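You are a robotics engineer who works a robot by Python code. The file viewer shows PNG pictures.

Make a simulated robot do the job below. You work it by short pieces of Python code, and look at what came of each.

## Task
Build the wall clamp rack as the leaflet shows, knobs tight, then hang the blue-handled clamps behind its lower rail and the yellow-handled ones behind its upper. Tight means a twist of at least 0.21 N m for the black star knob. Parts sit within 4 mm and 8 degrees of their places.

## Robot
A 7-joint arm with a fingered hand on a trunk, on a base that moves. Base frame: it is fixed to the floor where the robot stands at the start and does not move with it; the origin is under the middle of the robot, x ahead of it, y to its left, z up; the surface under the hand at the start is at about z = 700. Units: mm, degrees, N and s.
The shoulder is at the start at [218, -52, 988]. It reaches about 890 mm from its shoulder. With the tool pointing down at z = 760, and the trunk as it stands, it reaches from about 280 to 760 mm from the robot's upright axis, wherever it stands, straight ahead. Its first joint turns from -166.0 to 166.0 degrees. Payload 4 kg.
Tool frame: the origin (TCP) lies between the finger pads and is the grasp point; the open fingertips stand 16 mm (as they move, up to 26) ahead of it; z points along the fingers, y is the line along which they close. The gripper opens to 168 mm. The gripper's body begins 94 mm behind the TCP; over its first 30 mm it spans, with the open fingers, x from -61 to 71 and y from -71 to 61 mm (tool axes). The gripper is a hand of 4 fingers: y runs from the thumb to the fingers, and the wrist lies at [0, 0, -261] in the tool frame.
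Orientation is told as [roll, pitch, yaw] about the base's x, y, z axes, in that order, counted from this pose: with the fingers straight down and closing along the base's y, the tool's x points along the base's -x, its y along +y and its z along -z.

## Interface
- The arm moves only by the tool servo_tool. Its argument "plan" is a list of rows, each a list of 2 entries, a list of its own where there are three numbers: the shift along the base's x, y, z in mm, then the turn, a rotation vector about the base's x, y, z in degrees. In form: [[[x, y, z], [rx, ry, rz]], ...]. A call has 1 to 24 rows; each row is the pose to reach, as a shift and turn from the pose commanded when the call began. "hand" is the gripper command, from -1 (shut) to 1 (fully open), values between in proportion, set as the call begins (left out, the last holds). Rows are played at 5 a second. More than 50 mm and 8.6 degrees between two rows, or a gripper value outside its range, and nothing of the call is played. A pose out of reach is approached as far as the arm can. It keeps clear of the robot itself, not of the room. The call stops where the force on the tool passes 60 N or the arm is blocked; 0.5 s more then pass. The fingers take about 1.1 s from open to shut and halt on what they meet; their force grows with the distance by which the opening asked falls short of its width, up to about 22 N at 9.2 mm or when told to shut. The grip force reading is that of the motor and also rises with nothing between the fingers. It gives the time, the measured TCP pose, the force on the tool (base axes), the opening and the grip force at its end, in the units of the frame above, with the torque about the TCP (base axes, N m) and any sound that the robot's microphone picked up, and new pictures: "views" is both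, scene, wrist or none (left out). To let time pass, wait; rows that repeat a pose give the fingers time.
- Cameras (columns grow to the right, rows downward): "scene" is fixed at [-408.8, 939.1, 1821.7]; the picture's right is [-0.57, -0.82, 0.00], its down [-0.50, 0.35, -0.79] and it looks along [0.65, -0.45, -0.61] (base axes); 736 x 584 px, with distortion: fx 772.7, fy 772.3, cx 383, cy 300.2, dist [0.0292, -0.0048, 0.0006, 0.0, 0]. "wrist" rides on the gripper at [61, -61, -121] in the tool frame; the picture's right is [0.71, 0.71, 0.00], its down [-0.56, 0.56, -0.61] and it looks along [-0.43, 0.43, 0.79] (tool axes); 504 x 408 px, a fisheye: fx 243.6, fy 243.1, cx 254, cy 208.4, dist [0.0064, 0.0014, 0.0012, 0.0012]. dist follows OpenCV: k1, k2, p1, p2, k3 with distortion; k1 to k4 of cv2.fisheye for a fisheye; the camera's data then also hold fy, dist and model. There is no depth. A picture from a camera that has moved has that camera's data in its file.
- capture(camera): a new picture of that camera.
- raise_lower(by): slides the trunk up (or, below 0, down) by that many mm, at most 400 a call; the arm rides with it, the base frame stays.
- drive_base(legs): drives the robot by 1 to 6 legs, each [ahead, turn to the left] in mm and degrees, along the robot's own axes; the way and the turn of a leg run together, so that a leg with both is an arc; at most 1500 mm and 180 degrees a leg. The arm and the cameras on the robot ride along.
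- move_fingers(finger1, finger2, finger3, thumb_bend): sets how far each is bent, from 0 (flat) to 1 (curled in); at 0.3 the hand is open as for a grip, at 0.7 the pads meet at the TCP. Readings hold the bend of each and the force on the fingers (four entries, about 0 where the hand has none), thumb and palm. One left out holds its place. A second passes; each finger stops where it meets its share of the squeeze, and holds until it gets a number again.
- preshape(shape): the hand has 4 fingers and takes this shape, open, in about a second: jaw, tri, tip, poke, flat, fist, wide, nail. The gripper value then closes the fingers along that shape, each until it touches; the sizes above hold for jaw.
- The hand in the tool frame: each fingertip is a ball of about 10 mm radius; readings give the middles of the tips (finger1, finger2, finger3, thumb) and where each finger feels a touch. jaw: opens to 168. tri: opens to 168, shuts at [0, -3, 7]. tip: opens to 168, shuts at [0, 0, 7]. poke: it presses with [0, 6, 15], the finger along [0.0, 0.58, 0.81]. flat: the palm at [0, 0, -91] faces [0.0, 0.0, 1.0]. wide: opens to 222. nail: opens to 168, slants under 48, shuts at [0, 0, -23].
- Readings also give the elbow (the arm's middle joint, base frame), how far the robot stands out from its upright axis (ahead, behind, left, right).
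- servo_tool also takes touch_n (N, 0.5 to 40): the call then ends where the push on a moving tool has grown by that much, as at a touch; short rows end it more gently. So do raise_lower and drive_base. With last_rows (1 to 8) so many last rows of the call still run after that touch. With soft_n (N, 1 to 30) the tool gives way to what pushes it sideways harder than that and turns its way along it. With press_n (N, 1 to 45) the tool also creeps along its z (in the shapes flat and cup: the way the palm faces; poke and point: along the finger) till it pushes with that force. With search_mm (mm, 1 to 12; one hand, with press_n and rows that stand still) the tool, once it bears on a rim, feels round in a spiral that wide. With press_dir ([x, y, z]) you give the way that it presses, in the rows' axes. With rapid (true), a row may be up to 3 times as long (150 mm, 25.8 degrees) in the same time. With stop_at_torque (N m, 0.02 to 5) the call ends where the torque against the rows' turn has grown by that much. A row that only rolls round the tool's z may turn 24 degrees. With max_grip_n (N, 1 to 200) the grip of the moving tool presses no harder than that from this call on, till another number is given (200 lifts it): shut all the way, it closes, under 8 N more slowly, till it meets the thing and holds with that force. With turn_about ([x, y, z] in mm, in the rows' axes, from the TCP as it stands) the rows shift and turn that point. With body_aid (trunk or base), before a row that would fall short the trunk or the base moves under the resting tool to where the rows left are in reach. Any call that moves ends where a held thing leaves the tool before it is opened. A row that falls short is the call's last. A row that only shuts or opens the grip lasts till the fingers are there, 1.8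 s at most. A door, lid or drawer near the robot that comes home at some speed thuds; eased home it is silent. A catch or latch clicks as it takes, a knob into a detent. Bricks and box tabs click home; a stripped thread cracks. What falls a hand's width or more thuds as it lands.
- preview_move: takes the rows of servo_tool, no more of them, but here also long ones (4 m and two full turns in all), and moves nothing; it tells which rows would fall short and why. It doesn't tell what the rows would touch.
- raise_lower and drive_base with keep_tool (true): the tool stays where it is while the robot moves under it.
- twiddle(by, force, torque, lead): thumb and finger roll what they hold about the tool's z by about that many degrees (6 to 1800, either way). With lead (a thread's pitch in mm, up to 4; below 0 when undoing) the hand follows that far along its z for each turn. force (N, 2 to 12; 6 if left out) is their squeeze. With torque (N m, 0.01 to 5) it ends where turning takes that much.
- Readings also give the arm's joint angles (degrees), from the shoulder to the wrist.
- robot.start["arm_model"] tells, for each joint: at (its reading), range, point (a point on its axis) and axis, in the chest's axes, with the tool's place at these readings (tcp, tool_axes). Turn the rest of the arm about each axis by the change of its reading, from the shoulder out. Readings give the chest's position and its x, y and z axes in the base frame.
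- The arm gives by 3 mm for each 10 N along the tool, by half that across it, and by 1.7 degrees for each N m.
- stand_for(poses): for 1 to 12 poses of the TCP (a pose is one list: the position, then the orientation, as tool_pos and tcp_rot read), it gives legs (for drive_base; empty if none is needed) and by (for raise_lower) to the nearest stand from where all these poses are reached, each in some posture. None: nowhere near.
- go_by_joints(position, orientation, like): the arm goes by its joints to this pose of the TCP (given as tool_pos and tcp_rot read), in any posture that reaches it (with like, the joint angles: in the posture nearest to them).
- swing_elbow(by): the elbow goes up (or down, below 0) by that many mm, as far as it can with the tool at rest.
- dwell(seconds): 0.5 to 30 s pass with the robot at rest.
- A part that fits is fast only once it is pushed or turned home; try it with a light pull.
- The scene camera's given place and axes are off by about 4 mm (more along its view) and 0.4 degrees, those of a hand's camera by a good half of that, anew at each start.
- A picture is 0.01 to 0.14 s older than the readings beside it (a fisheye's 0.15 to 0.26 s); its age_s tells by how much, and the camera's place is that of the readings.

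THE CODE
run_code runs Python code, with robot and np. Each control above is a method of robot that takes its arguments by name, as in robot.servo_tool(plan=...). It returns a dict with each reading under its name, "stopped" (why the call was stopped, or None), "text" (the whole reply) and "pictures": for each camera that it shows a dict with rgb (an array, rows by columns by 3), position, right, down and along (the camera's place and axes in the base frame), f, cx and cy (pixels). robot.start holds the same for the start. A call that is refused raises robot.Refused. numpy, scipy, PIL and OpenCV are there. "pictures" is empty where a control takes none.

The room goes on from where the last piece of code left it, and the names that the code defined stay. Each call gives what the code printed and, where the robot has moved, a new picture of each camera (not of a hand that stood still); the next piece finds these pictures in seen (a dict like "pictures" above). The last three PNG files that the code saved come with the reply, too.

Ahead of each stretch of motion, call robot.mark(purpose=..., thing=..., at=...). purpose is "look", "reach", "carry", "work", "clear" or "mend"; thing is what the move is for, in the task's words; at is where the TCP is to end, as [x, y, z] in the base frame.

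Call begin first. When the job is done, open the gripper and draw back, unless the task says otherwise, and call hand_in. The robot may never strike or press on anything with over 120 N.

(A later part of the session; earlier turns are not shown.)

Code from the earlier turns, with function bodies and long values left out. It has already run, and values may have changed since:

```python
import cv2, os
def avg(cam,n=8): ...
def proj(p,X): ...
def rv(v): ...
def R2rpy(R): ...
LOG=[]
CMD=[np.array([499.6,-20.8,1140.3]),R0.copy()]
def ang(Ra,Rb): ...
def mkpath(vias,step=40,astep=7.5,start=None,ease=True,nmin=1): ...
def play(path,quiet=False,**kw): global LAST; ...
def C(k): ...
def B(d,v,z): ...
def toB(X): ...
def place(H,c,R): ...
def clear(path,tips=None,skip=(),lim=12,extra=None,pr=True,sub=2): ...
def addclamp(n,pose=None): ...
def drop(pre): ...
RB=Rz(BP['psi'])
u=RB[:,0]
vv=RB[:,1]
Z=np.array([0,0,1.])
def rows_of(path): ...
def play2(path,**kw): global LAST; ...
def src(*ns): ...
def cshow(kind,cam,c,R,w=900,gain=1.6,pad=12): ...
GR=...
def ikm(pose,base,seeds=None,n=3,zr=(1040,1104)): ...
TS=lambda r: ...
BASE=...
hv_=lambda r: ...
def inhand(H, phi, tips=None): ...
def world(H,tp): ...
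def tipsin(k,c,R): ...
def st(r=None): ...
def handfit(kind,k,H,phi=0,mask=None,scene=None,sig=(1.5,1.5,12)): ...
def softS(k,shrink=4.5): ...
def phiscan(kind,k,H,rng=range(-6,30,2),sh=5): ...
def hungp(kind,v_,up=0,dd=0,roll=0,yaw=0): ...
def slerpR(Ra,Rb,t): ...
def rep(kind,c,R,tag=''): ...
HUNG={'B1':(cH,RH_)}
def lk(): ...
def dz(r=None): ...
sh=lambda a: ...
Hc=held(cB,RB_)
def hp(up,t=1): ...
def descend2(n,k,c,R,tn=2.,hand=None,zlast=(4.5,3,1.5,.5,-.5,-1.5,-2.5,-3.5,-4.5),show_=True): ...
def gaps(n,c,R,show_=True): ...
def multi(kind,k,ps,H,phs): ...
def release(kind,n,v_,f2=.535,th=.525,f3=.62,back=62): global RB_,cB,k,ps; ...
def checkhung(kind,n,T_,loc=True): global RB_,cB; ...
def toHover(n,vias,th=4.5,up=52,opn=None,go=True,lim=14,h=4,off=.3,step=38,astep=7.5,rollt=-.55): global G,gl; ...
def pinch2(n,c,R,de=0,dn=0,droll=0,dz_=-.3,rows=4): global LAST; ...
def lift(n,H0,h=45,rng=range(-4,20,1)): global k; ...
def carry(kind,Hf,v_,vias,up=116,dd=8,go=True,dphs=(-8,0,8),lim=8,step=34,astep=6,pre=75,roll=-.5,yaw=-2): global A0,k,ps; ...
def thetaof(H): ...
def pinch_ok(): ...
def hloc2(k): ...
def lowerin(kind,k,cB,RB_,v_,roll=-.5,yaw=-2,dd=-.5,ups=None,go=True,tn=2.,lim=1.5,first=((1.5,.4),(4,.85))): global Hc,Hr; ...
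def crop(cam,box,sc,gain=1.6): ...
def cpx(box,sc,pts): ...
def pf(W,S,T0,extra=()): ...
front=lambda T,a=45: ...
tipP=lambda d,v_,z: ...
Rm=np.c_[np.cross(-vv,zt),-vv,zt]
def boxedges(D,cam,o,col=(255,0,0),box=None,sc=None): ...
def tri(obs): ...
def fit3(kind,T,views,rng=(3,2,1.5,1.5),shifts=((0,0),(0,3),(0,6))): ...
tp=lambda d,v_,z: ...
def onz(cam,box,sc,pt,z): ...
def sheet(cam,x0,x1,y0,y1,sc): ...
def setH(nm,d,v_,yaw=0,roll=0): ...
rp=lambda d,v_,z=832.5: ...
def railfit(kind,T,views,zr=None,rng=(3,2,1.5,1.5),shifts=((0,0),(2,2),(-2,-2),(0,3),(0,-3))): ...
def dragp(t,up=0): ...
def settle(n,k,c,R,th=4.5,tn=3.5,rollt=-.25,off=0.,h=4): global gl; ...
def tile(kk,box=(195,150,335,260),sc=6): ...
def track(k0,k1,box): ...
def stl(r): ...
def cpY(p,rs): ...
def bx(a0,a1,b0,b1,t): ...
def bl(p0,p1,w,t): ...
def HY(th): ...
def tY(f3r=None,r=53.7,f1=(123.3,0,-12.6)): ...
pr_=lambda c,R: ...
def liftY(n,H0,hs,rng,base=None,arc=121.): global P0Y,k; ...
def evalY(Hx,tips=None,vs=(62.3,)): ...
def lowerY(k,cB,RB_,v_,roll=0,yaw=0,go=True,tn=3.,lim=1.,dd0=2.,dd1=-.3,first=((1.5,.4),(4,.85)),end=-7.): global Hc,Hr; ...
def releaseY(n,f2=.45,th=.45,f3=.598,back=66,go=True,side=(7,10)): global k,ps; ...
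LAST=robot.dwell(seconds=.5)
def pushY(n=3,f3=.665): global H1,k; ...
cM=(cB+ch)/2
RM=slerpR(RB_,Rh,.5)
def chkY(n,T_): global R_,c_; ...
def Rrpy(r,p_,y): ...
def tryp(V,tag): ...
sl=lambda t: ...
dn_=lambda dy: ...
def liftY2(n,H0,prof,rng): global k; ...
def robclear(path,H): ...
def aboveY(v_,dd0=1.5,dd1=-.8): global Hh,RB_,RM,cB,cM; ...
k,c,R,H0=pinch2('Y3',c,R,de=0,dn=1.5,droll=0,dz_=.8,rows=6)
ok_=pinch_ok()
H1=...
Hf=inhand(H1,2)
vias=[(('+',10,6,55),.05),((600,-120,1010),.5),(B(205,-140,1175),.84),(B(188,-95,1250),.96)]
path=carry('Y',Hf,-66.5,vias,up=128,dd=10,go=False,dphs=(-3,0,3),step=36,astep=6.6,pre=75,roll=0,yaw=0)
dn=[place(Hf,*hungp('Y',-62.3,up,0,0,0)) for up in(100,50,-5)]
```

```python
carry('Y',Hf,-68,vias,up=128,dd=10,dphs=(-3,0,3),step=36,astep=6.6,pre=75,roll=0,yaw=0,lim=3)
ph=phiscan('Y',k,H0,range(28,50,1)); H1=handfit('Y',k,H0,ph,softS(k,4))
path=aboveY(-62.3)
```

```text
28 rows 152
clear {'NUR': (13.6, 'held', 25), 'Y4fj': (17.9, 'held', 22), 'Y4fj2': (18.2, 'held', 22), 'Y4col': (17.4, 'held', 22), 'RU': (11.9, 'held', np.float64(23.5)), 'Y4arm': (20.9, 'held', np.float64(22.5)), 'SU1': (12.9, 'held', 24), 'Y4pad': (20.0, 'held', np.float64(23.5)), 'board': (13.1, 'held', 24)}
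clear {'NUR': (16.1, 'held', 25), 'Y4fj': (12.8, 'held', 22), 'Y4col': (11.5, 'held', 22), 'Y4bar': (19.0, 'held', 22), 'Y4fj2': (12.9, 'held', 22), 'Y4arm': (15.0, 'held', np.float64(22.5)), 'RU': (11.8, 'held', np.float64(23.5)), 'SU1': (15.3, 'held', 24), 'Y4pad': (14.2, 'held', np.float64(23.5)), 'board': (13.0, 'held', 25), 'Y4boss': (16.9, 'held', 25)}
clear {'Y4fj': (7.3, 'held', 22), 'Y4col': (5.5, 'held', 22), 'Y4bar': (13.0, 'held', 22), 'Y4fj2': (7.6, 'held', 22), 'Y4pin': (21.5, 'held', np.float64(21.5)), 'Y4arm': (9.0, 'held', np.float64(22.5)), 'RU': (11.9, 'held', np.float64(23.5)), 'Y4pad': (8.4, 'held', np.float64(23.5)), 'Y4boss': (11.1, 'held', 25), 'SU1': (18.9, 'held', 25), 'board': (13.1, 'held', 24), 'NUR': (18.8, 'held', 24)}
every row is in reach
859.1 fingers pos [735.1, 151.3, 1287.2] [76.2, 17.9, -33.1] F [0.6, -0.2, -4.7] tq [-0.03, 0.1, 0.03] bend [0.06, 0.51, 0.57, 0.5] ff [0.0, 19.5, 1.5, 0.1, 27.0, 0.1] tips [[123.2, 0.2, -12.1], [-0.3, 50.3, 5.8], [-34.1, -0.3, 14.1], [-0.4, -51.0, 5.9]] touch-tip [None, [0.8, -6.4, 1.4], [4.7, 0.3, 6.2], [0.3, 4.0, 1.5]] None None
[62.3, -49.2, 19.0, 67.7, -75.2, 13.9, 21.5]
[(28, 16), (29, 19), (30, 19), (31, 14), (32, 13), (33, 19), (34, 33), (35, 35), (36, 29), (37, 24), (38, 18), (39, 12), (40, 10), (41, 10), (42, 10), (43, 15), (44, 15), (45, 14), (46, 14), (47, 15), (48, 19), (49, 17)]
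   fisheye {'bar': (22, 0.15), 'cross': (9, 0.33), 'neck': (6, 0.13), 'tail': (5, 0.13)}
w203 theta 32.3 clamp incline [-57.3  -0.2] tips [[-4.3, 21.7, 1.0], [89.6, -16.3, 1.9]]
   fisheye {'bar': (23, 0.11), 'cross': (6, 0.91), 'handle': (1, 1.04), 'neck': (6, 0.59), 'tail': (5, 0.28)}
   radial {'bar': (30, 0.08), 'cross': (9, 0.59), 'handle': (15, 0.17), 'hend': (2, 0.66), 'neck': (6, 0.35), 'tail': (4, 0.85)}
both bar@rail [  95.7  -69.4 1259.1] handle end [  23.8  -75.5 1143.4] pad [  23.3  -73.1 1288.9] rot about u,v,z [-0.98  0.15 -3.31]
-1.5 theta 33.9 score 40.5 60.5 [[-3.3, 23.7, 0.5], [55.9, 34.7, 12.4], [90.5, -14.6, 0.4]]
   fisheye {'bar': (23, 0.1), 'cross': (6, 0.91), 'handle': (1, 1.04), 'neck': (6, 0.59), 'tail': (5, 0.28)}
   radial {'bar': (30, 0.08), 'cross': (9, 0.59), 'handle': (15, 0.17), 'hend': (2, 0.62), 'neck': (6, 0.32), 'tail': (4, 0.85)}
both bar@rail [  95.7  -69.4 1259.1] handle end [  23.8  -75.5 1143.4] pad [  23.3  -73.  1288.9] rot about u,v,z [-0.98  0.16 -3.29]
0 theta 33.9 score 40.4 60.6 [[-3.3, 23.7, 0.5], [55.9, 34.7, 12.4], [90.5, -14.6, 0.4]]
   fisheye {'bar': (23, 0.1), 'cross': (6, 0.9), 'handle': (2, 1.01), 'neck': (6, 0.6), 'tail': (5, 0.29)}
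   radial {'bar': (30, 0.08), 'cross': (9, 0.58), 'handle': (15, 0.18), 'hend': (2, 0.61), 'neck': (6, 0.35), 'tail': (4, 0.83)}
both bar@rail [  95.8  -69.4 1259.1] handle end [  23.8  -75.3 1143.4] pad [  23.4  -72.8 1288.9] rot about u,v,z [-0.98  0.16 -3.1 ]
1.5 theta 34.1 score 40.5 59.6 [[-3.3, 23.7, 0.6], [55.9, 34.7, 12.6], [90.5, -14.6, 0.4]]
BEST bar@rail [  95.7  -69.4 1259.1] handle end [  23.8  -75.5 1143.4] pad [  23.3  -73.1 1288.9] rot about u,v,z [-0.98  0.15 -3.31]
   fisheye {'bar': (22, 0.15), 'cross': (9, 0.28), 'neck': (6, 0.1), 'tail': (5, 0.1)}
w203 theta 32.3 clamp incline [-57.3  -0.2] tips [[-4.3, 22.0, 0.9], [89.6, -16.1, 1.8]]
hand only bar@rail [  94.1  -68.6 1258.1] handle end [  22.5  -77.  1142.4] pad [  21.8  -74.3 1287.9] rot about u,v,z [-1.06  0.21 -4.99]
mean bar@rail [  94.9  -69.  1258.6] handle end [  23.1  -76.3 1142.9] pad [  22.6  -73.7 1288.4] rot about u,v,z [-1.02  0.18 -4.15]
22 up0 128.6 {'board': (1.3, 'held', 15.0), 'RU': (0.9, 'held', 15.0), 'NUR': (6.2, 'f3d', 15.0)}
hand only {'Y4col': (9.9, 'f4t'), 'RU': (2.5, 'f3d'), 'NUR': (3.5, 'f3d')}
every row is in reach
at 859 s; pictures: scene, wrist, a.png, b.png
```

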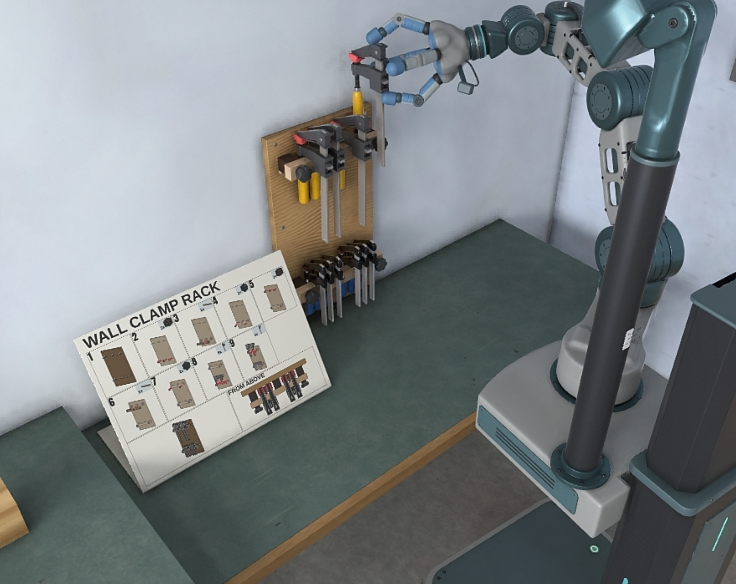

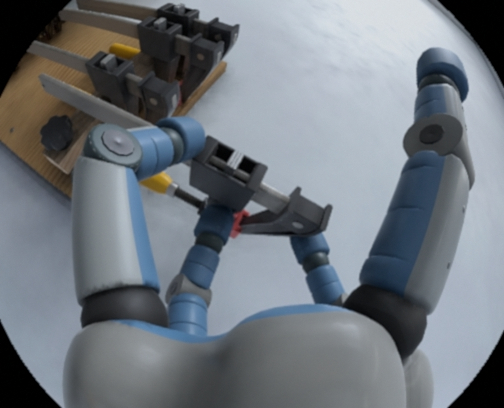

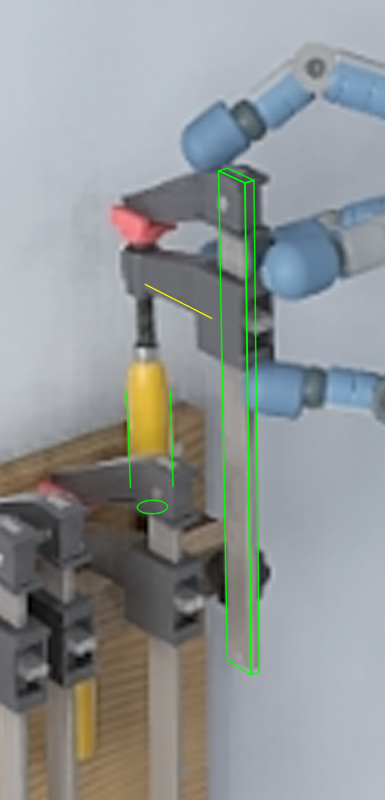

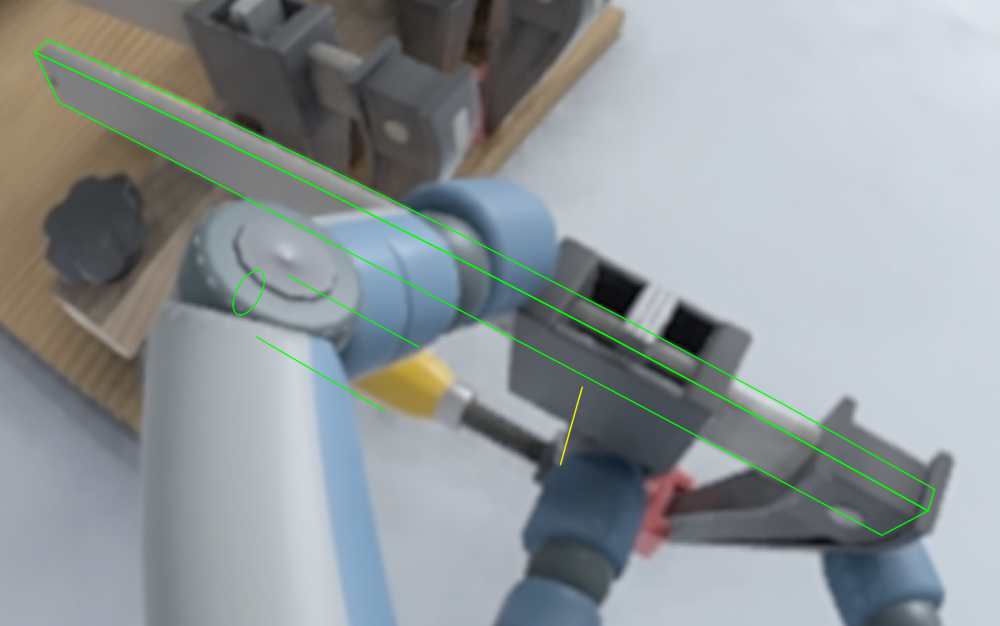

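```python
r=lowerY(k,cM,RM,-62.3,dd0=1.5,dd1=-.8,tn=3.5,lim=.4,first=((1,.3),(2.5,.7),(4.5,.95)))
rep('Y',*world(Hc,tuple(CMD)),'now')
releaseY('Y3',go=False)
```

```text
23 up0 128.6 {'board': (1.3, 'held', 16.0), 'RU': (0.9, 'held', 16.0), 'NUR': (6.2, 'f3d', 16.0)}
hand only {'Y4col': (9.9, 'f4t'), 'RU': (2.5, 'f3d'), 'NUR': (3.5, 'f3d')}
every row is in reach
866.4 stopped in row 22: the force on the tool changed by as much as was asked; the commanded pose now lies on the row's line, as far along as the tool got F [-0.59  0.97 -2.1 ] tq -0.049 tcp [  85.32  -66.46 1155.7 ] fk [  86.07  -66.73 1156.27] [108.6  12.2  58.8] [68.0, -57.2, 29.2, 84.5, -72.6, 5.7, -4.5] [0.0, 20.2, 1.3, 0.0, 26.9, 0.0] None
866.4 fingers pos [742.7, 159.8, 1155.7] [77.1, 18.2, -28.8] F [-0.7, 0.9, -2.1] tq [-0.01, 0.06, 0.0] bend [0.06, 0.51, 0.57, 0.5] ff [0.0, 20.2, 1.3, 0.0, 26.9, 0.0] tips [[123.2, 0.2, -12.1], [-0.3, 50.3, 5.8], [-34.1, -0.3, 14.1], [-0.4, -51.0, 5.9]] touch-tip [None, [-0.4, -6.4, 1.4], [5.3, 0.4, 5.3], [1.1, 4.1, 1.5]] stopped in row 22: the force on the tool changed by as much as was asked; the commanded pose now lies on the row's line, as far along as the tool got None
now bar@rail [  84.3  -62.2 1128.3] handle end [  11.4  -62.7 1013.2] pad [  12.   -62.3 1158.7] rot about u,v,z [-0.17 -0.25 -0.13]
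{'RU': (0.9, 'f3d', 0), 'NUR': (2.6, 'f3d', 0), 'Y3bar': (1.6, 'f4t', 0), 'Y3fj': (4.9, 'f2d', 0), 'Y3fj2': (6.3, 'f2t', 0), 'Y3col': (4.6, 'f4t', 1), 'Y3arm': (-4.4, 'f3t', 0)}
at 866 s; pictures: scene, wrist
```

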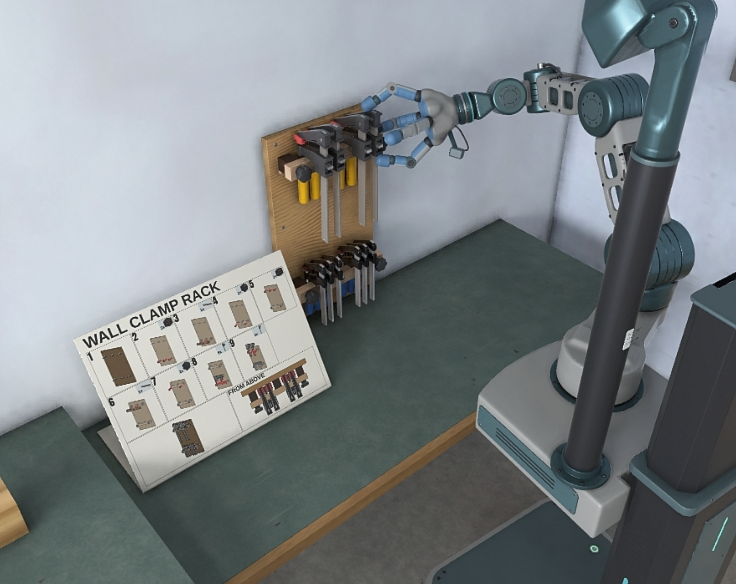

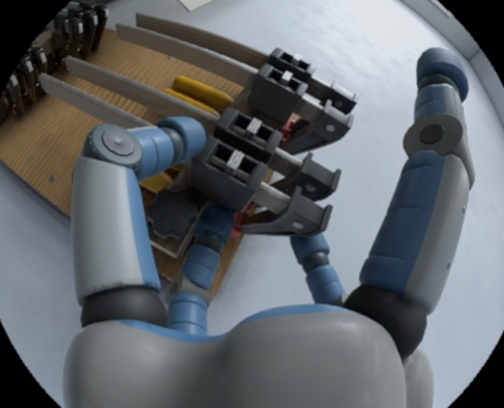

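```python
T_=releaseY('Y3',f3=.59)
chkY('Y3',T_)
```

```text
clock=867.6; stopped=None; contact_force=[-0.2, 0.8, -0.2]; grip_width=124.3; bend=[0.06, 0.45, 0.56, 0.45]; finger forces=[0.1, 0.1, 0.0, 0.0, 0.1, 0.0]; fingertips=[[123.2, 0.2, -12.1], [-0.2, 63.2, 6.9], [-37.5, -0.2, 9.3], [-0.1, -62.8, 7.0]]
867.6 fingers pos [742.5, 159.7, 1155.7] [77.2, 18.1, -28.8] F [-0.25, -0.12, -0.56] tq [-0.01, -0.01, 0.01] bend [0.06, 0.45, 0.56, 0.45] ff [0.1, 0.1, 0.0, 0.0, 0.1, 0.0] tips [[123.2, 0.2, -12.1], [-0.2, 63.2, 6.9], [-37.5, -0.2, 9.3], [-0.1, -62.8, 7.0]] touch-tip [None, None, None, None] None None
869.0 fingers pos [716.3, 90.7, 1185.8] [77.2, 18.1, -28.8] F [-0.4, 0.0, 0.0] tq [-0.03, 0.01, -0.01] bend [0.06, 0.45, 0.59, 0.45] ff [0.0, 0.1, 0.0, 0.1, 0.1, 0.0] tips [[123.2, 0.2, -12.1], [0.4, 61.9, 7.6], [-32.5, 0.1, 7.1], [-0.5, -62.0, 7.3]] touch-tip [None, None, None, None] None None
[47.5, 61.7] bar@rail [  86.   -62.4 1128.3] handle end [  10.1  -62.9 1015.1] pad [  14.6  -62.1 1160.5] rot about u,v,z [-0.3  -1.77  0.12]
[47.5, 61.7] bar@rail [  86.1  -62.4 1128.3] handle end [  10.1  -62.7 1015.1] pad [  14.6  -61.9 1160.5] rot about u,v,z [-0.3  -1.78  0.28]
[47.6, 61.7] bar@rail [  86.1  -62.4 1128.3] handle end [  10.1  -62.6 1015.1] pad [  14.7  -61.9 1160.5] rot about u,v,z [-0.3  -1.8   0.28]
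Y3 bar@rail [  86.1  -62.4 1128.3] handle end [  10.1  -62.6 1015.1] pad [  14.7  -61.9 1160.5] rot about u,v,z [-0.3  -1.8   0.28]
at 869 s; pictures: scene, wrist, a.png, b.png
```

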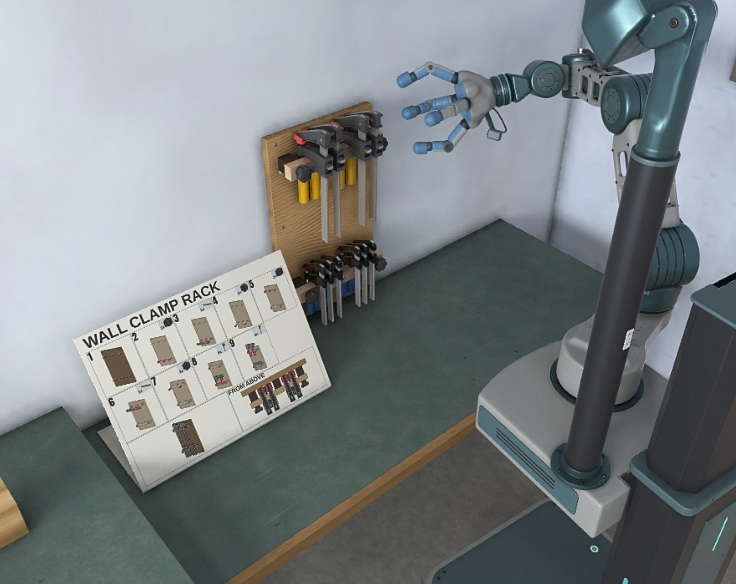

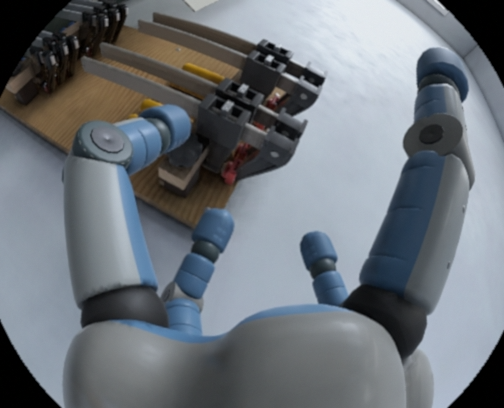

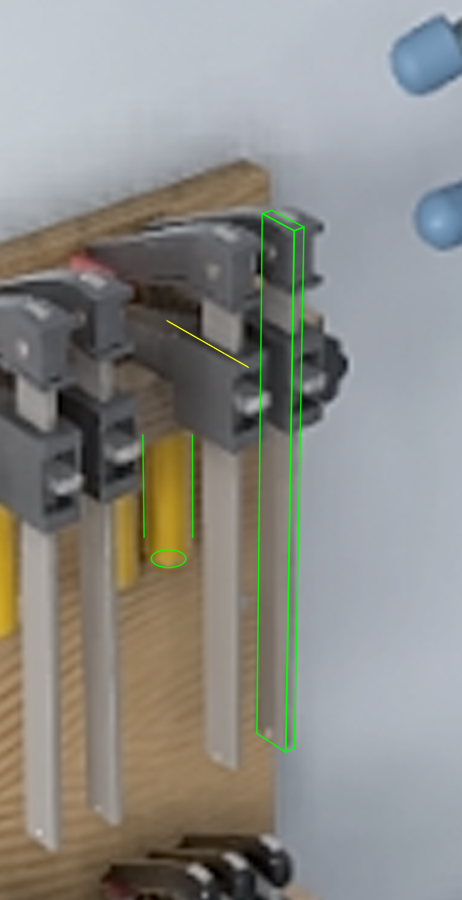

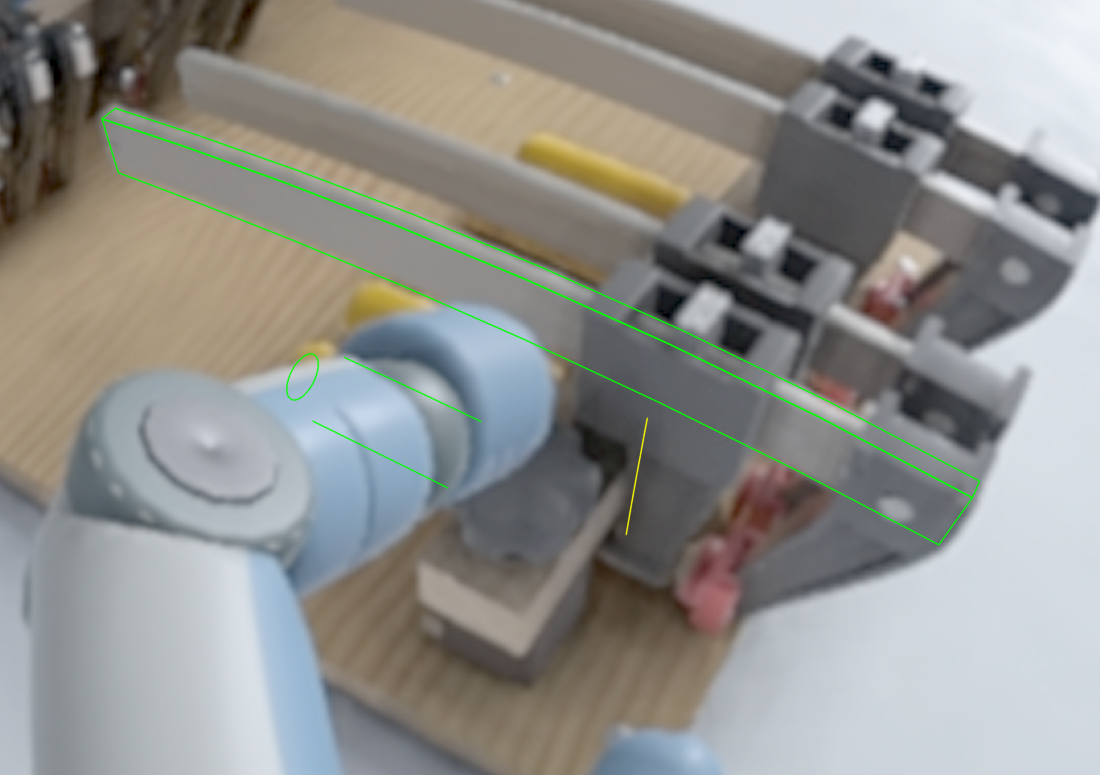

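```python
ps=avg('scene')
for n_ in('Y1','Y2','Y4','Y3'):
    print(n_,end=' '); railfit('Y',HUNG[n_],[k,ps],zr=GR['Y']['z']+14-1,shifts=((0,0),(1.5,1.5),(-1.5,-1.5)))
for n_ in('B1','B2','B6','B5','B4','B3'):
    print(n_,end=' '); railfit('B',HUNG[n_],[ps],shifts=((0,0),))
im=C(ps)['rgb'].astype(np.uint8)
cv2.imwrite('a.png',cv2.resize(im[85:340,245:410],None,fx=5,fy=5,interpolation=cv2.INTER_CUBIC)[...,::-1])
cv2.imwrite('b.png',cv2.resize(im[245:495,70:340],None,fx=5,fy=5,interpolation=cv2.INTER_CUBIC)[...,::-1])
```

```text
Y1 [51.0, 63.5] bar@rail [  87.7   62.3 1128.1] handle end [  10.1   58.8 1016.1] pad [  16.9   59.8 1161.5] rot about u,v,z [-0.33 -2.67 -2.18]
Y2 [55.5, 58.4] bar@rail [  84.5   33.3 1128.6] handle end [  10.1   29.7 1014.4] pad [  12.7   30.4 1159.9] rot about u,v,z [-0.27 -1.02 -2.39]
Y4 [47.4, 60.4] bar@rail [  85.1  -32.8 1128.9] handle end [  11.3  -31.9 1014.3] pad [  13.1  -30.2 1159.8] rot about u,v,z [-0.68 -0.71  1.79]
Y3 [47.2, 62.2] bar@rail [  86.1  -62.4 1128.3] handle end [  10.2  -62.7 1015.1] pad [  14.7  -62.1 1160.5] rot about u,v,z [-0.23 -1.79  0.14]
B1 [70.0] bar@rail [ 69.5  68.4 833.4] handle end [ 12.2  66.9 733.5] pad [ 12.5  67.  858. ] rot about u,v,z [-0.   -0.15 -1.47]
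B2 [67.1] bar@rail [ 69.1  49.  833.4] handle end [ 11.7  45.5 733.6] pad [ 12.2  44.8 858.1] rot about u,v,z [ 0.31 -0.24 -4.05]
B6 [70.0] bar@rail [ 70.5  25.9 833.3] handle end [ 12.8  25.9 733.6] pad [ 13.5  25.6 858.1] rot about u,v,z [ 0.13 -0.3  -0.22]
B5 [70.2] bar@rail [ 67.1 -29.7 833.4] handle end [  9.7 -30.6 733.6] pad [ 10.1 -30.7 858.1] rot about u,v,z [ 0.04 -0.18 -1.03]
B4 [68.3] bar@rail [ 70.1 -47.9 833.3] handle end [ 12.7 -52.5 733.6] pad [ 13.4 -53.4 858.1] rot about u,v,z [ 0.42 -0.27 -5.34]
B3 [64.5] bar@rail [ 68.5 -69.4 833.4] handle end [ 11.  -71.5 733.6] pad [ 11.5 -71.2 858.1] rot about u,v,z [-0.13 -0.21 -1.88]
at 869 s; pictures: a.png, b.png
```

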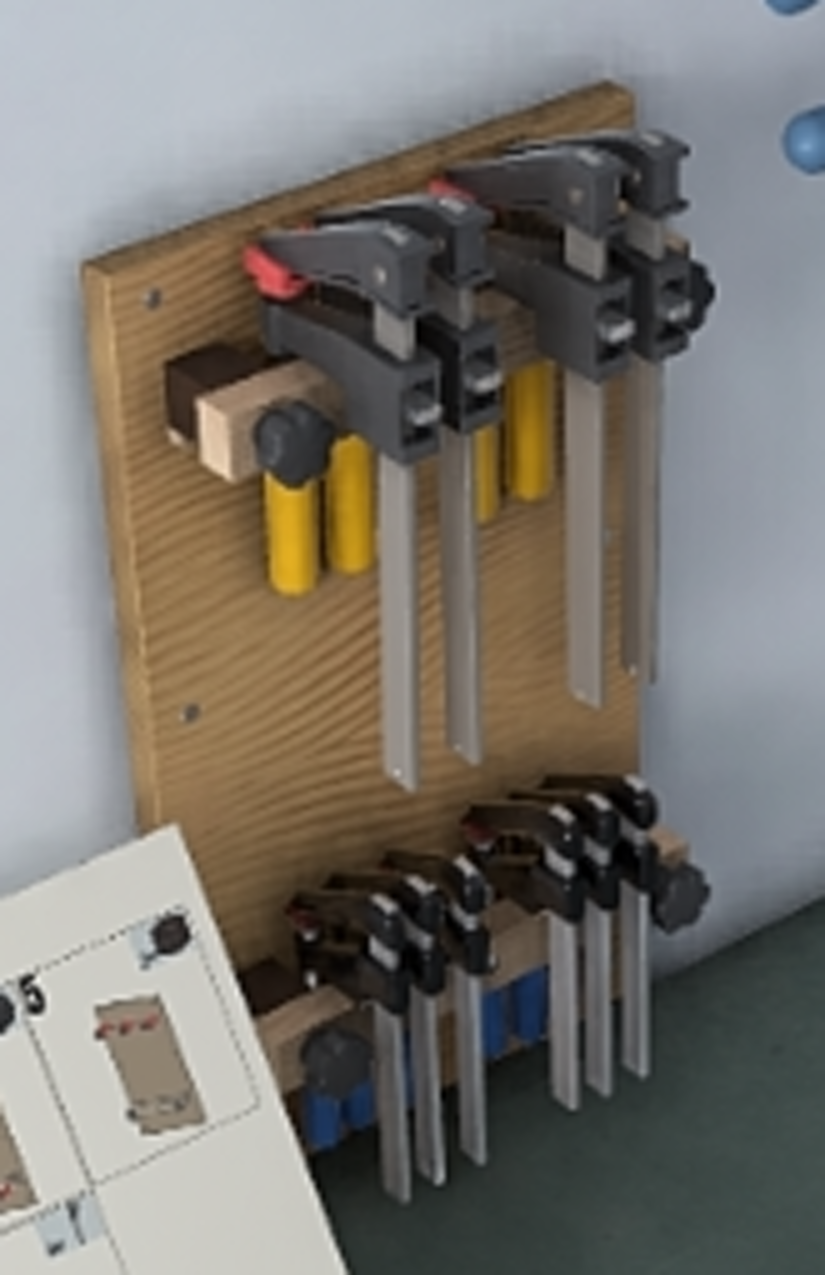

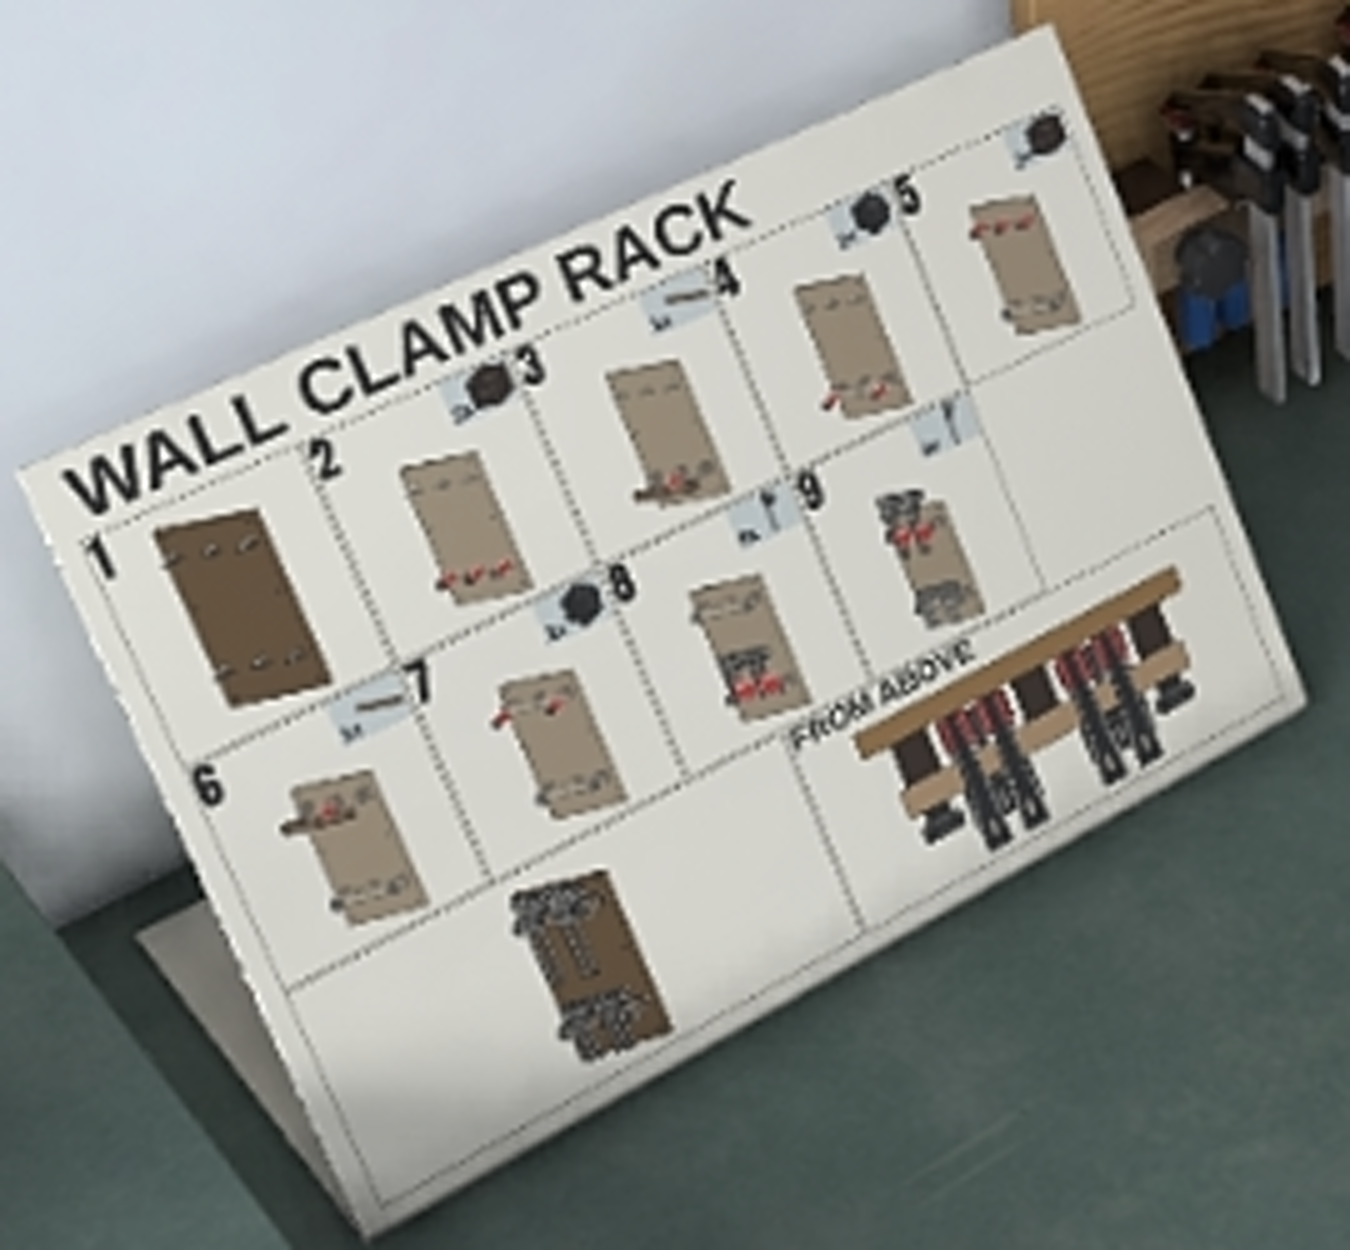

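```python
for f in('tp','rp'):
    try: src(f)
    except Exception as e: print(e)
print(R2rpy(Rm), (RB.T@Rm).round(2), R2rpy(CMD[1]), (RB.T@CMD[1]).round(2), LAST['joint angles'])
print([(r['clock'],r['fingertips']) for r in LOG if isinstance(r,dict) and r.get('fingertips') and 640<r['clock']<675 and abs(r['fingertips'][1][1])<14][:3])
```

```text
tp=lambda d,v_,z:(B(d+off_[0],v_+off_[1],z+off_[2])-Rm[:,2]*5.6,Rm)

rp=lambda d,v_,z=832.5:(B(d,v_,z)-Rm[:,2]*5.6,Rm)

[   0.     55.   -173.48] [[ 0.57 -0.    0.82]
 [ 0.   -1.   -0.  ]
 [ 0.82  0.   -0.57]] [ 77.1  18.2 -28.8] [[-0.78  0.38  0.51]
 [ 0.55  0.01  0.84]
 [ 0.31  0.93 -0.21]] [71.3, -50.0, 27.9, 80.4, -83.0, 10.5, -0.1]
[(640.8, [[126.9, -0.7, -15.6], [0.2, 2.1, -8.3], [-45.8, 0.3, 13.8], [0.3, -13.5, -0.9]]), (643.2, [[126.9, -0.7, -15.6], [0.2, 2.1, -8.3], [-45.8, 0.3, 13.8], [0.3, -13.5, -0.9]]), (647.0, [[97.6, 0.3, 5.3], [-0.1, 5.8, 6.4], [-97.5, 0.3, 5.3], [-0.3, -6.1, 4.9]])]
at 869 s; pictures: none, as the robot has not moved
```

```python
c_,R_=railfit('Y',HUNG['Y1'],[k,ps],zr=GR['Y']['z']+14-1,shifts=((0,0),)); HUNG['Y1']=(c_,R_); drop('Y1'); addclamp('Y1',HUNG['Y1'])
edge=c_+R_@np.array([104.,-9.6,0]); print('edge',toB(edge))
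t14=np.array(TS(14),float)
for yaw_,til in((0,10),(8,10),(8,20),(0,20)):
    z_=rv(Z*yaw_)@(u*np.cos(np.radians(til))-Z*np.sin(np.radians(til))); x_=np.cross(Z,z_); x_/=np.linalg.norm(x_); y_=np.cross(z_,x_); Rq=np.c_[x_,y_,z_]
    pq=lambda gap:(edge-u*(9+gap)-Rq@t14[1],Rq)
    V=[(B(175,-110,1175),slerpR(CMD[1],Rq,.2)),(pq(55)[0]-vv*12+Z*6,slerpR(CMD[1],Rq,.92)),pq(14)]
    path=mkpath(V,step=36,astep=6.5); path+=[path[-1]]
    print(yaw_,til,len(path),round(ang(CMD[1],Rq)),clear(path,t14,lim=20,pr=False),'\n   at push',{a:b[:2] for a,b in clear([pq(-3)],t14,lim=14,pr=False).items()},'\n  ',robot.preview_move(plan=rows_of(path+[pq(-4)]))['text'].split('\n')[0][:200],ikm(pq(0),BASE))
```

```text
[51.0, 63.5] bar@rail [  87.7   62.3 1128.1] handle end [  10.1   58.8 1016.1] pad [  16.9   59.8 1161.5] rot about u,v,z [-0.33 -2.67 -2.18]
edge [  95.75   62.46 1093.72]
0 10 12 58 {'Y1bar': (13.0, 'f2t', 11), 'Y1col': (13.9, 'f2d', 11)} 
   at push {'Y2col': (12.7, 'f2d'), 'Y1bar': (-4.0, 'f2t'), 'Y1col': (1.8, 'f2d'), 'Y1pin': (12.3, 'f2d')} 
   every row is in reach (14, array([  36.27, -113.89,   16.27,  122.74,   70.01,   -7.21,   46.07]))
8 10 11 50 {'Y3bar': (19.1, 'f3t', 9), 'Y1bar': (13.0, 'f2t', 10), 'Y1col': (13.8, 'f2d', 9)} 
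   at push {'Y2col': (11.5, 'f2d'), 'Y3bar': (2.1, 'f3t'), 'Y1bar': (-4.0, 'f2t'), 'Y1col': (1.6, 'f2d'), 'Y1pin': (12.5, 'f2d')} 
   every row is in reach (6, array([-77.15,  95.1 ,  -2.65, 140.66, -37.56, -30.15, -27.39]))
8 20 11 49 {'Y1col': (12.5, 'f2d', 9), 'Y1bar': (13.0, 'f2t', 10), 'Y1pin': (19.9, 'f2d', 9)} 
   at push {'Y2col': (10.1, 'f2d'), 'Y3bar': (3.4, 'f3t'), 'Y1bar': (-4.0, 'f2t'), 'Y1col': (-1.0, 'f2d'), 'Y1pin': (7.0, 'f2d')} 
   every row is in reach (23, array([  43.82, -112.21,    9.05,  123.21,   49.94,   -6.81,   33.21]))
0 20 12 57 {'Y1col': (12.6, 'f2d', 11), 'Y1bar': (13.0, 'f2t', 11), 'Y1pin': (19.9, 'f2d', 10)} 
   at push {'Y2col': (11.2, 'f2d'), 'Y1bar': (-4.0, 'f2t'), 'Y1col': (-0.9, 'f2d'), 'Y1pin': (6.8, 'f2d')} 
   every row is in reach (6, array([  2.01, -79.22, -10.64, 141.16,  62.74,   3.39,  37.91]))
at 869 s; pictures: scene, wrist
```

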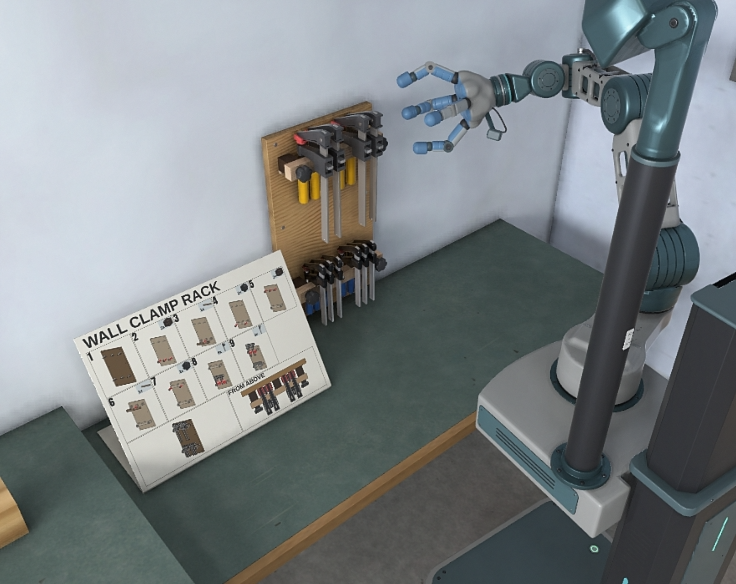

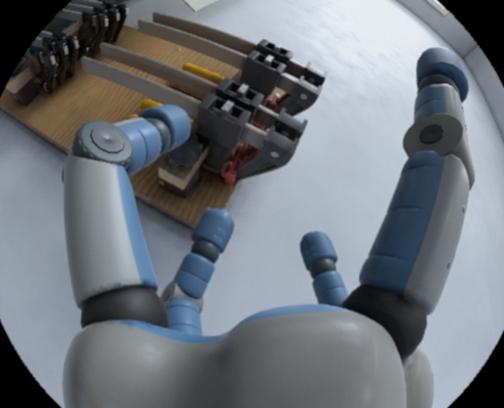

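```python
edge=c_+R_@np.array([108.,-9.6,0]); t18=np.array(TS(18),float)
z_=u*np.cos(np.radians(10))-Z*np.sin(np.radians(10)); x_=np.cross(Z,z_); x_/=np.linalg.norm(x_); Rq=np.c_[x_,np.cross(z_,x_),z_]
pq=lambda gap:(edge-u*(9+gap)-Rq@t18[1],Rq)
V=[(B(178,-112,1176),slerpR(CMD[1],Rq,.2)),(pq(58)[0]-vv*10+Z*5,slerpR(CMD[1],Rq,.95)),pq(14)]
path=mkpath(V,step=34,astep=6.); path+=[path[-1]]
tm=np.array(LAST['fingertips']); tm[2]=[-124,0,-13]
print(len(path),clear(path,t18,lim=22,pr=False),clear([tuple(CMD)]+path[:6],tm,lim=22,pr=False))
tx=robot.preview_move(plan=rows_of(path+[pq(-4)]))['text'].split('\n')[0]; assert tx.startswith('every')
robot.mark(purpose='reach',thing='yellow-handled clamp (leftmost, to nudge it upright)',at=pq(0)[0].tolist())
play(path,quiet=True,hand=hv_(18)); st(); print(LAST['joint angles'])
k=lk(); ps=avg('scene'); c_,R_=railfit('Y',HUNG['Y1'],[k],zr=GR['Y']['z']+14-1.7,shifts=((0,0),(0,2),(0,-2)))
print(tipsin(k,c_,R_)); cv2.imwrite('a.png',cshow('Y',C(k),c_,R_,1100,1.7,pad=25).im[...,::-1])
```

```text
13 {'Y1bar': (13.0, 'f2t', 12), 'Y1col': (16.1, 'f2d', 11)} {}
872.1 tip pos [684.5, 283.4, 1072.6] [80.0, -0.3, -83.4] F [-0.2, 1.2, -1.0] tq [-0.01, 0.03, 0.01] bend [0.05, 0.66, 0.04, 0.66] ff [0.0, 0.0, 0.0, 0.0, 0.0, 0.0] tips [[123.6, 0.8, -12.4], [0.8, 18.4, 6.7], [-124.8, 0.0, -13.1], [-0.1, -16.9, 7.1]] touch-tip [None, None, None, None] None None
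[46.1, -124.0, 23.9, 119.2, 70.5, -8.7, 49.8]
[59.8] bar@rail [  86.2   63.3 1128. ] handle end [  11.7   63.8 1013.9] pad [  14.4   61.7 1159.3] rot about u,v,z [ 0.84 -1.05 -0.95]
[[ 122.6  -57.9 -120.7]
 [ 106.8  -33.5    1.4]
 [ 118.9  -54.1  127.7]
 [ 141.5  -39.8    3.1]]
at 872 s; pictures: scene, wrist, a.png
```

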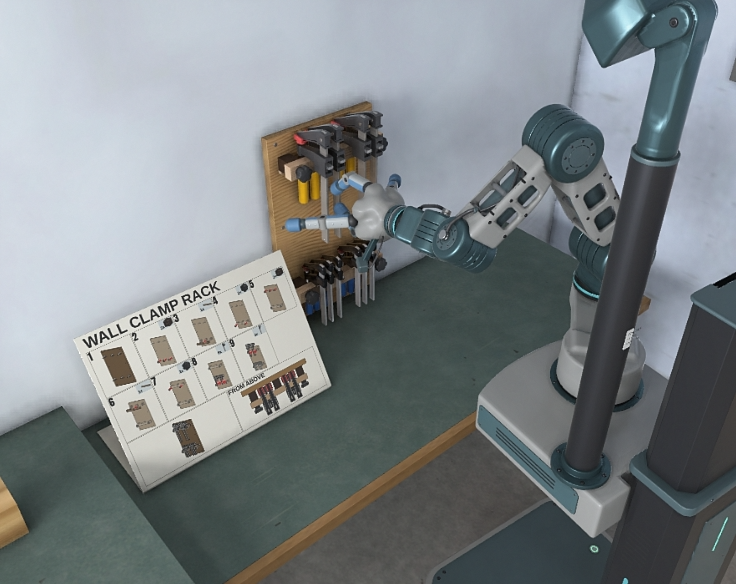

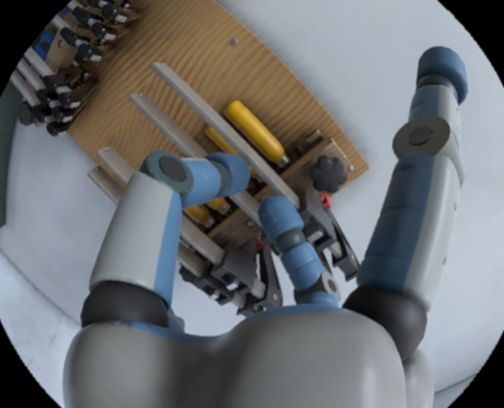

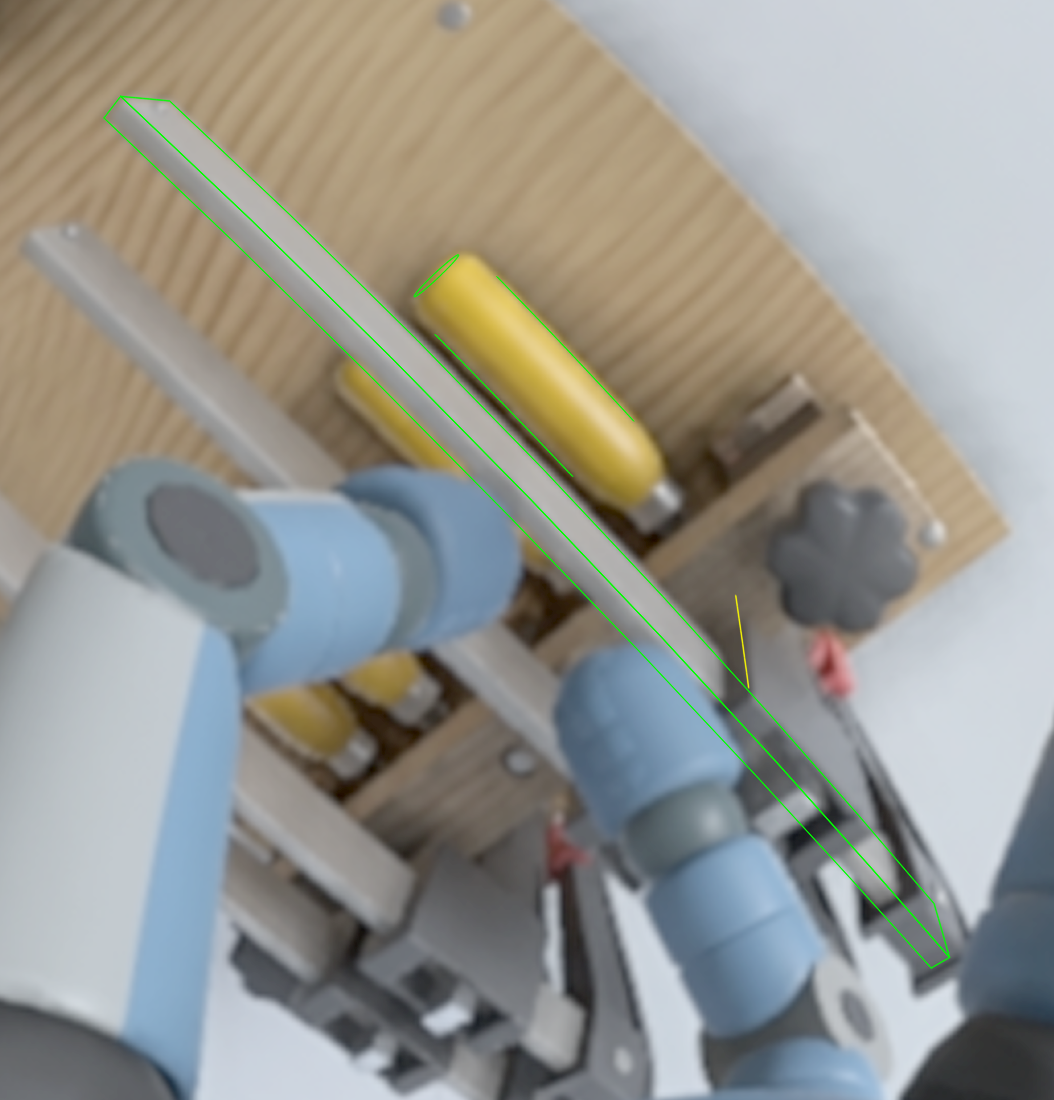

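```python
p0_,Q0_=CMD[0].copy(),CMD[1].copy()
robot.mark(purpose='work',thing='yellow-handled clamp (leftmost, nudge it upright)',at=(p0_+u*18.5).tolist())
pth=[(p0_+u*s_+vv*.8*min(1,s_/8),Q0_) for s_ in(5,10,13,14.5,15.5,16.4,17.2,18,18.6,18.6)]
r=play2(pth,touch_n=6); st()
k=lk(); c2,R2_=railfit('Y',(c_,R_),[k],zr=GR['Y']['z']+14-1.7,shifts=((0,0),(-2,0)))
print(tipsin(k,c2,R2_)[1])
```

```text
874.6 None F [-4.43  0.    2.  ] tq -0.015 tcp [ 112.21   63.83 1073.9 ] fk [ 113.44   64.2  1073.05] [90. 10.  0.] [45.1, -120.2, 24.8, 117.3, 68.6, -10.5, 48.0] [0.0, 4.5, 0.1, 0.0, 0.1, 0.1] None
874.6 tip pos [701.2, 286.2, 1073.9] [80.2, -0.2, -83.2] F [-4.4, -0.5, 2.0] tq [0.02, -0.06, -0.01] bend [0.05, 0.67, 0.04, 0.66] ff [0.0, 4.5, 0.1, 0.0, 0.1, 0.1] tips [[123.6, 0.8, -12.4], [-0.2, 16.0, 6.4], [-124.8, 0.0, -13.1], [-0.1, -16.9, 7.1]] touch-tip [None, [-0.6, 1.2, 11.2], None, None] None None
[63.0] bar@rail [  86.5   63.7 1128.2] handle end [  12.7   63.4 1013.6] pad [  14.5   61.  1159.1] rot about u,v,z [ 0.94 -0.7  -1.77]
[109.4 -16.8   1.7]
at 875 s; pictures: scene, wrist
```

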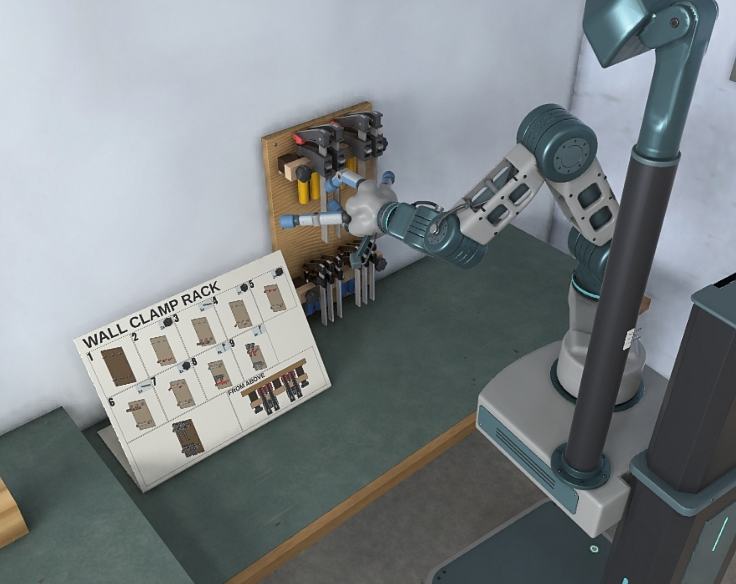

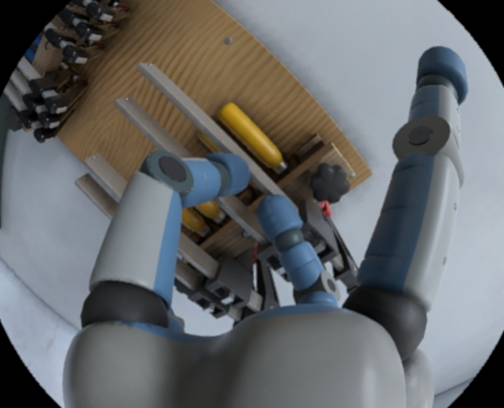

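```python
ps2=avg('scene')
def shift(pa,pb,X,w=7):
    A=C(pa)['rgb'].astype(np.float32).mean(2); Bm=C(pb)['rgb'].astype(np.float32).mean(2); uv=proj(C(pa),np.array([X]))[0]
    dirv=proj(C(pa),np.array([X+u]))[0]-uv; best=[]
    a=cv2.getRectSubPix(A,(2*w+1,2*w+1),(float(uv[0]),float(uv[1]))); a=(a-a.mean())/a.std()
    for s_ in np.arange(-2,7,.1):
        q=uv+dirv*s_; b=cv2.getRectSubPix(Bm,(2*w+1,2*w+1),(float(q[0]),float(q[1]))); b=(b-b.mean())/b.std(); best.append(((a*b).mean(),round(s_,1)))
    return max(best)
cY,RY=HUNG['Y1']
for nm,l in(('rivet',(12,0,-9)),('pad',(40,70,-8)),('collar',(63,-14,0))): print(nm,shift(ps,ps2,cY+RY@np.array(l,float),4))
im=np.hstack([cv2.resize(C(x_)['rgb'].astype(np.uint8)[115:215,280:360],None,fx=9,fy=9,interpolation=cv2.INTER_CUBIC) for x_ in(ps,ps2)]); cv2.imwrite('a.png',im[...,::-1])
```

```text
rivet (np.float32(0.95519143), np.float64(3.6))
pad (np.float32(0.9786309), np.float64(0.9))
collar (np.float32(0.9405694), np.float64(3.6))
at 875 s; pictures: a.png
```

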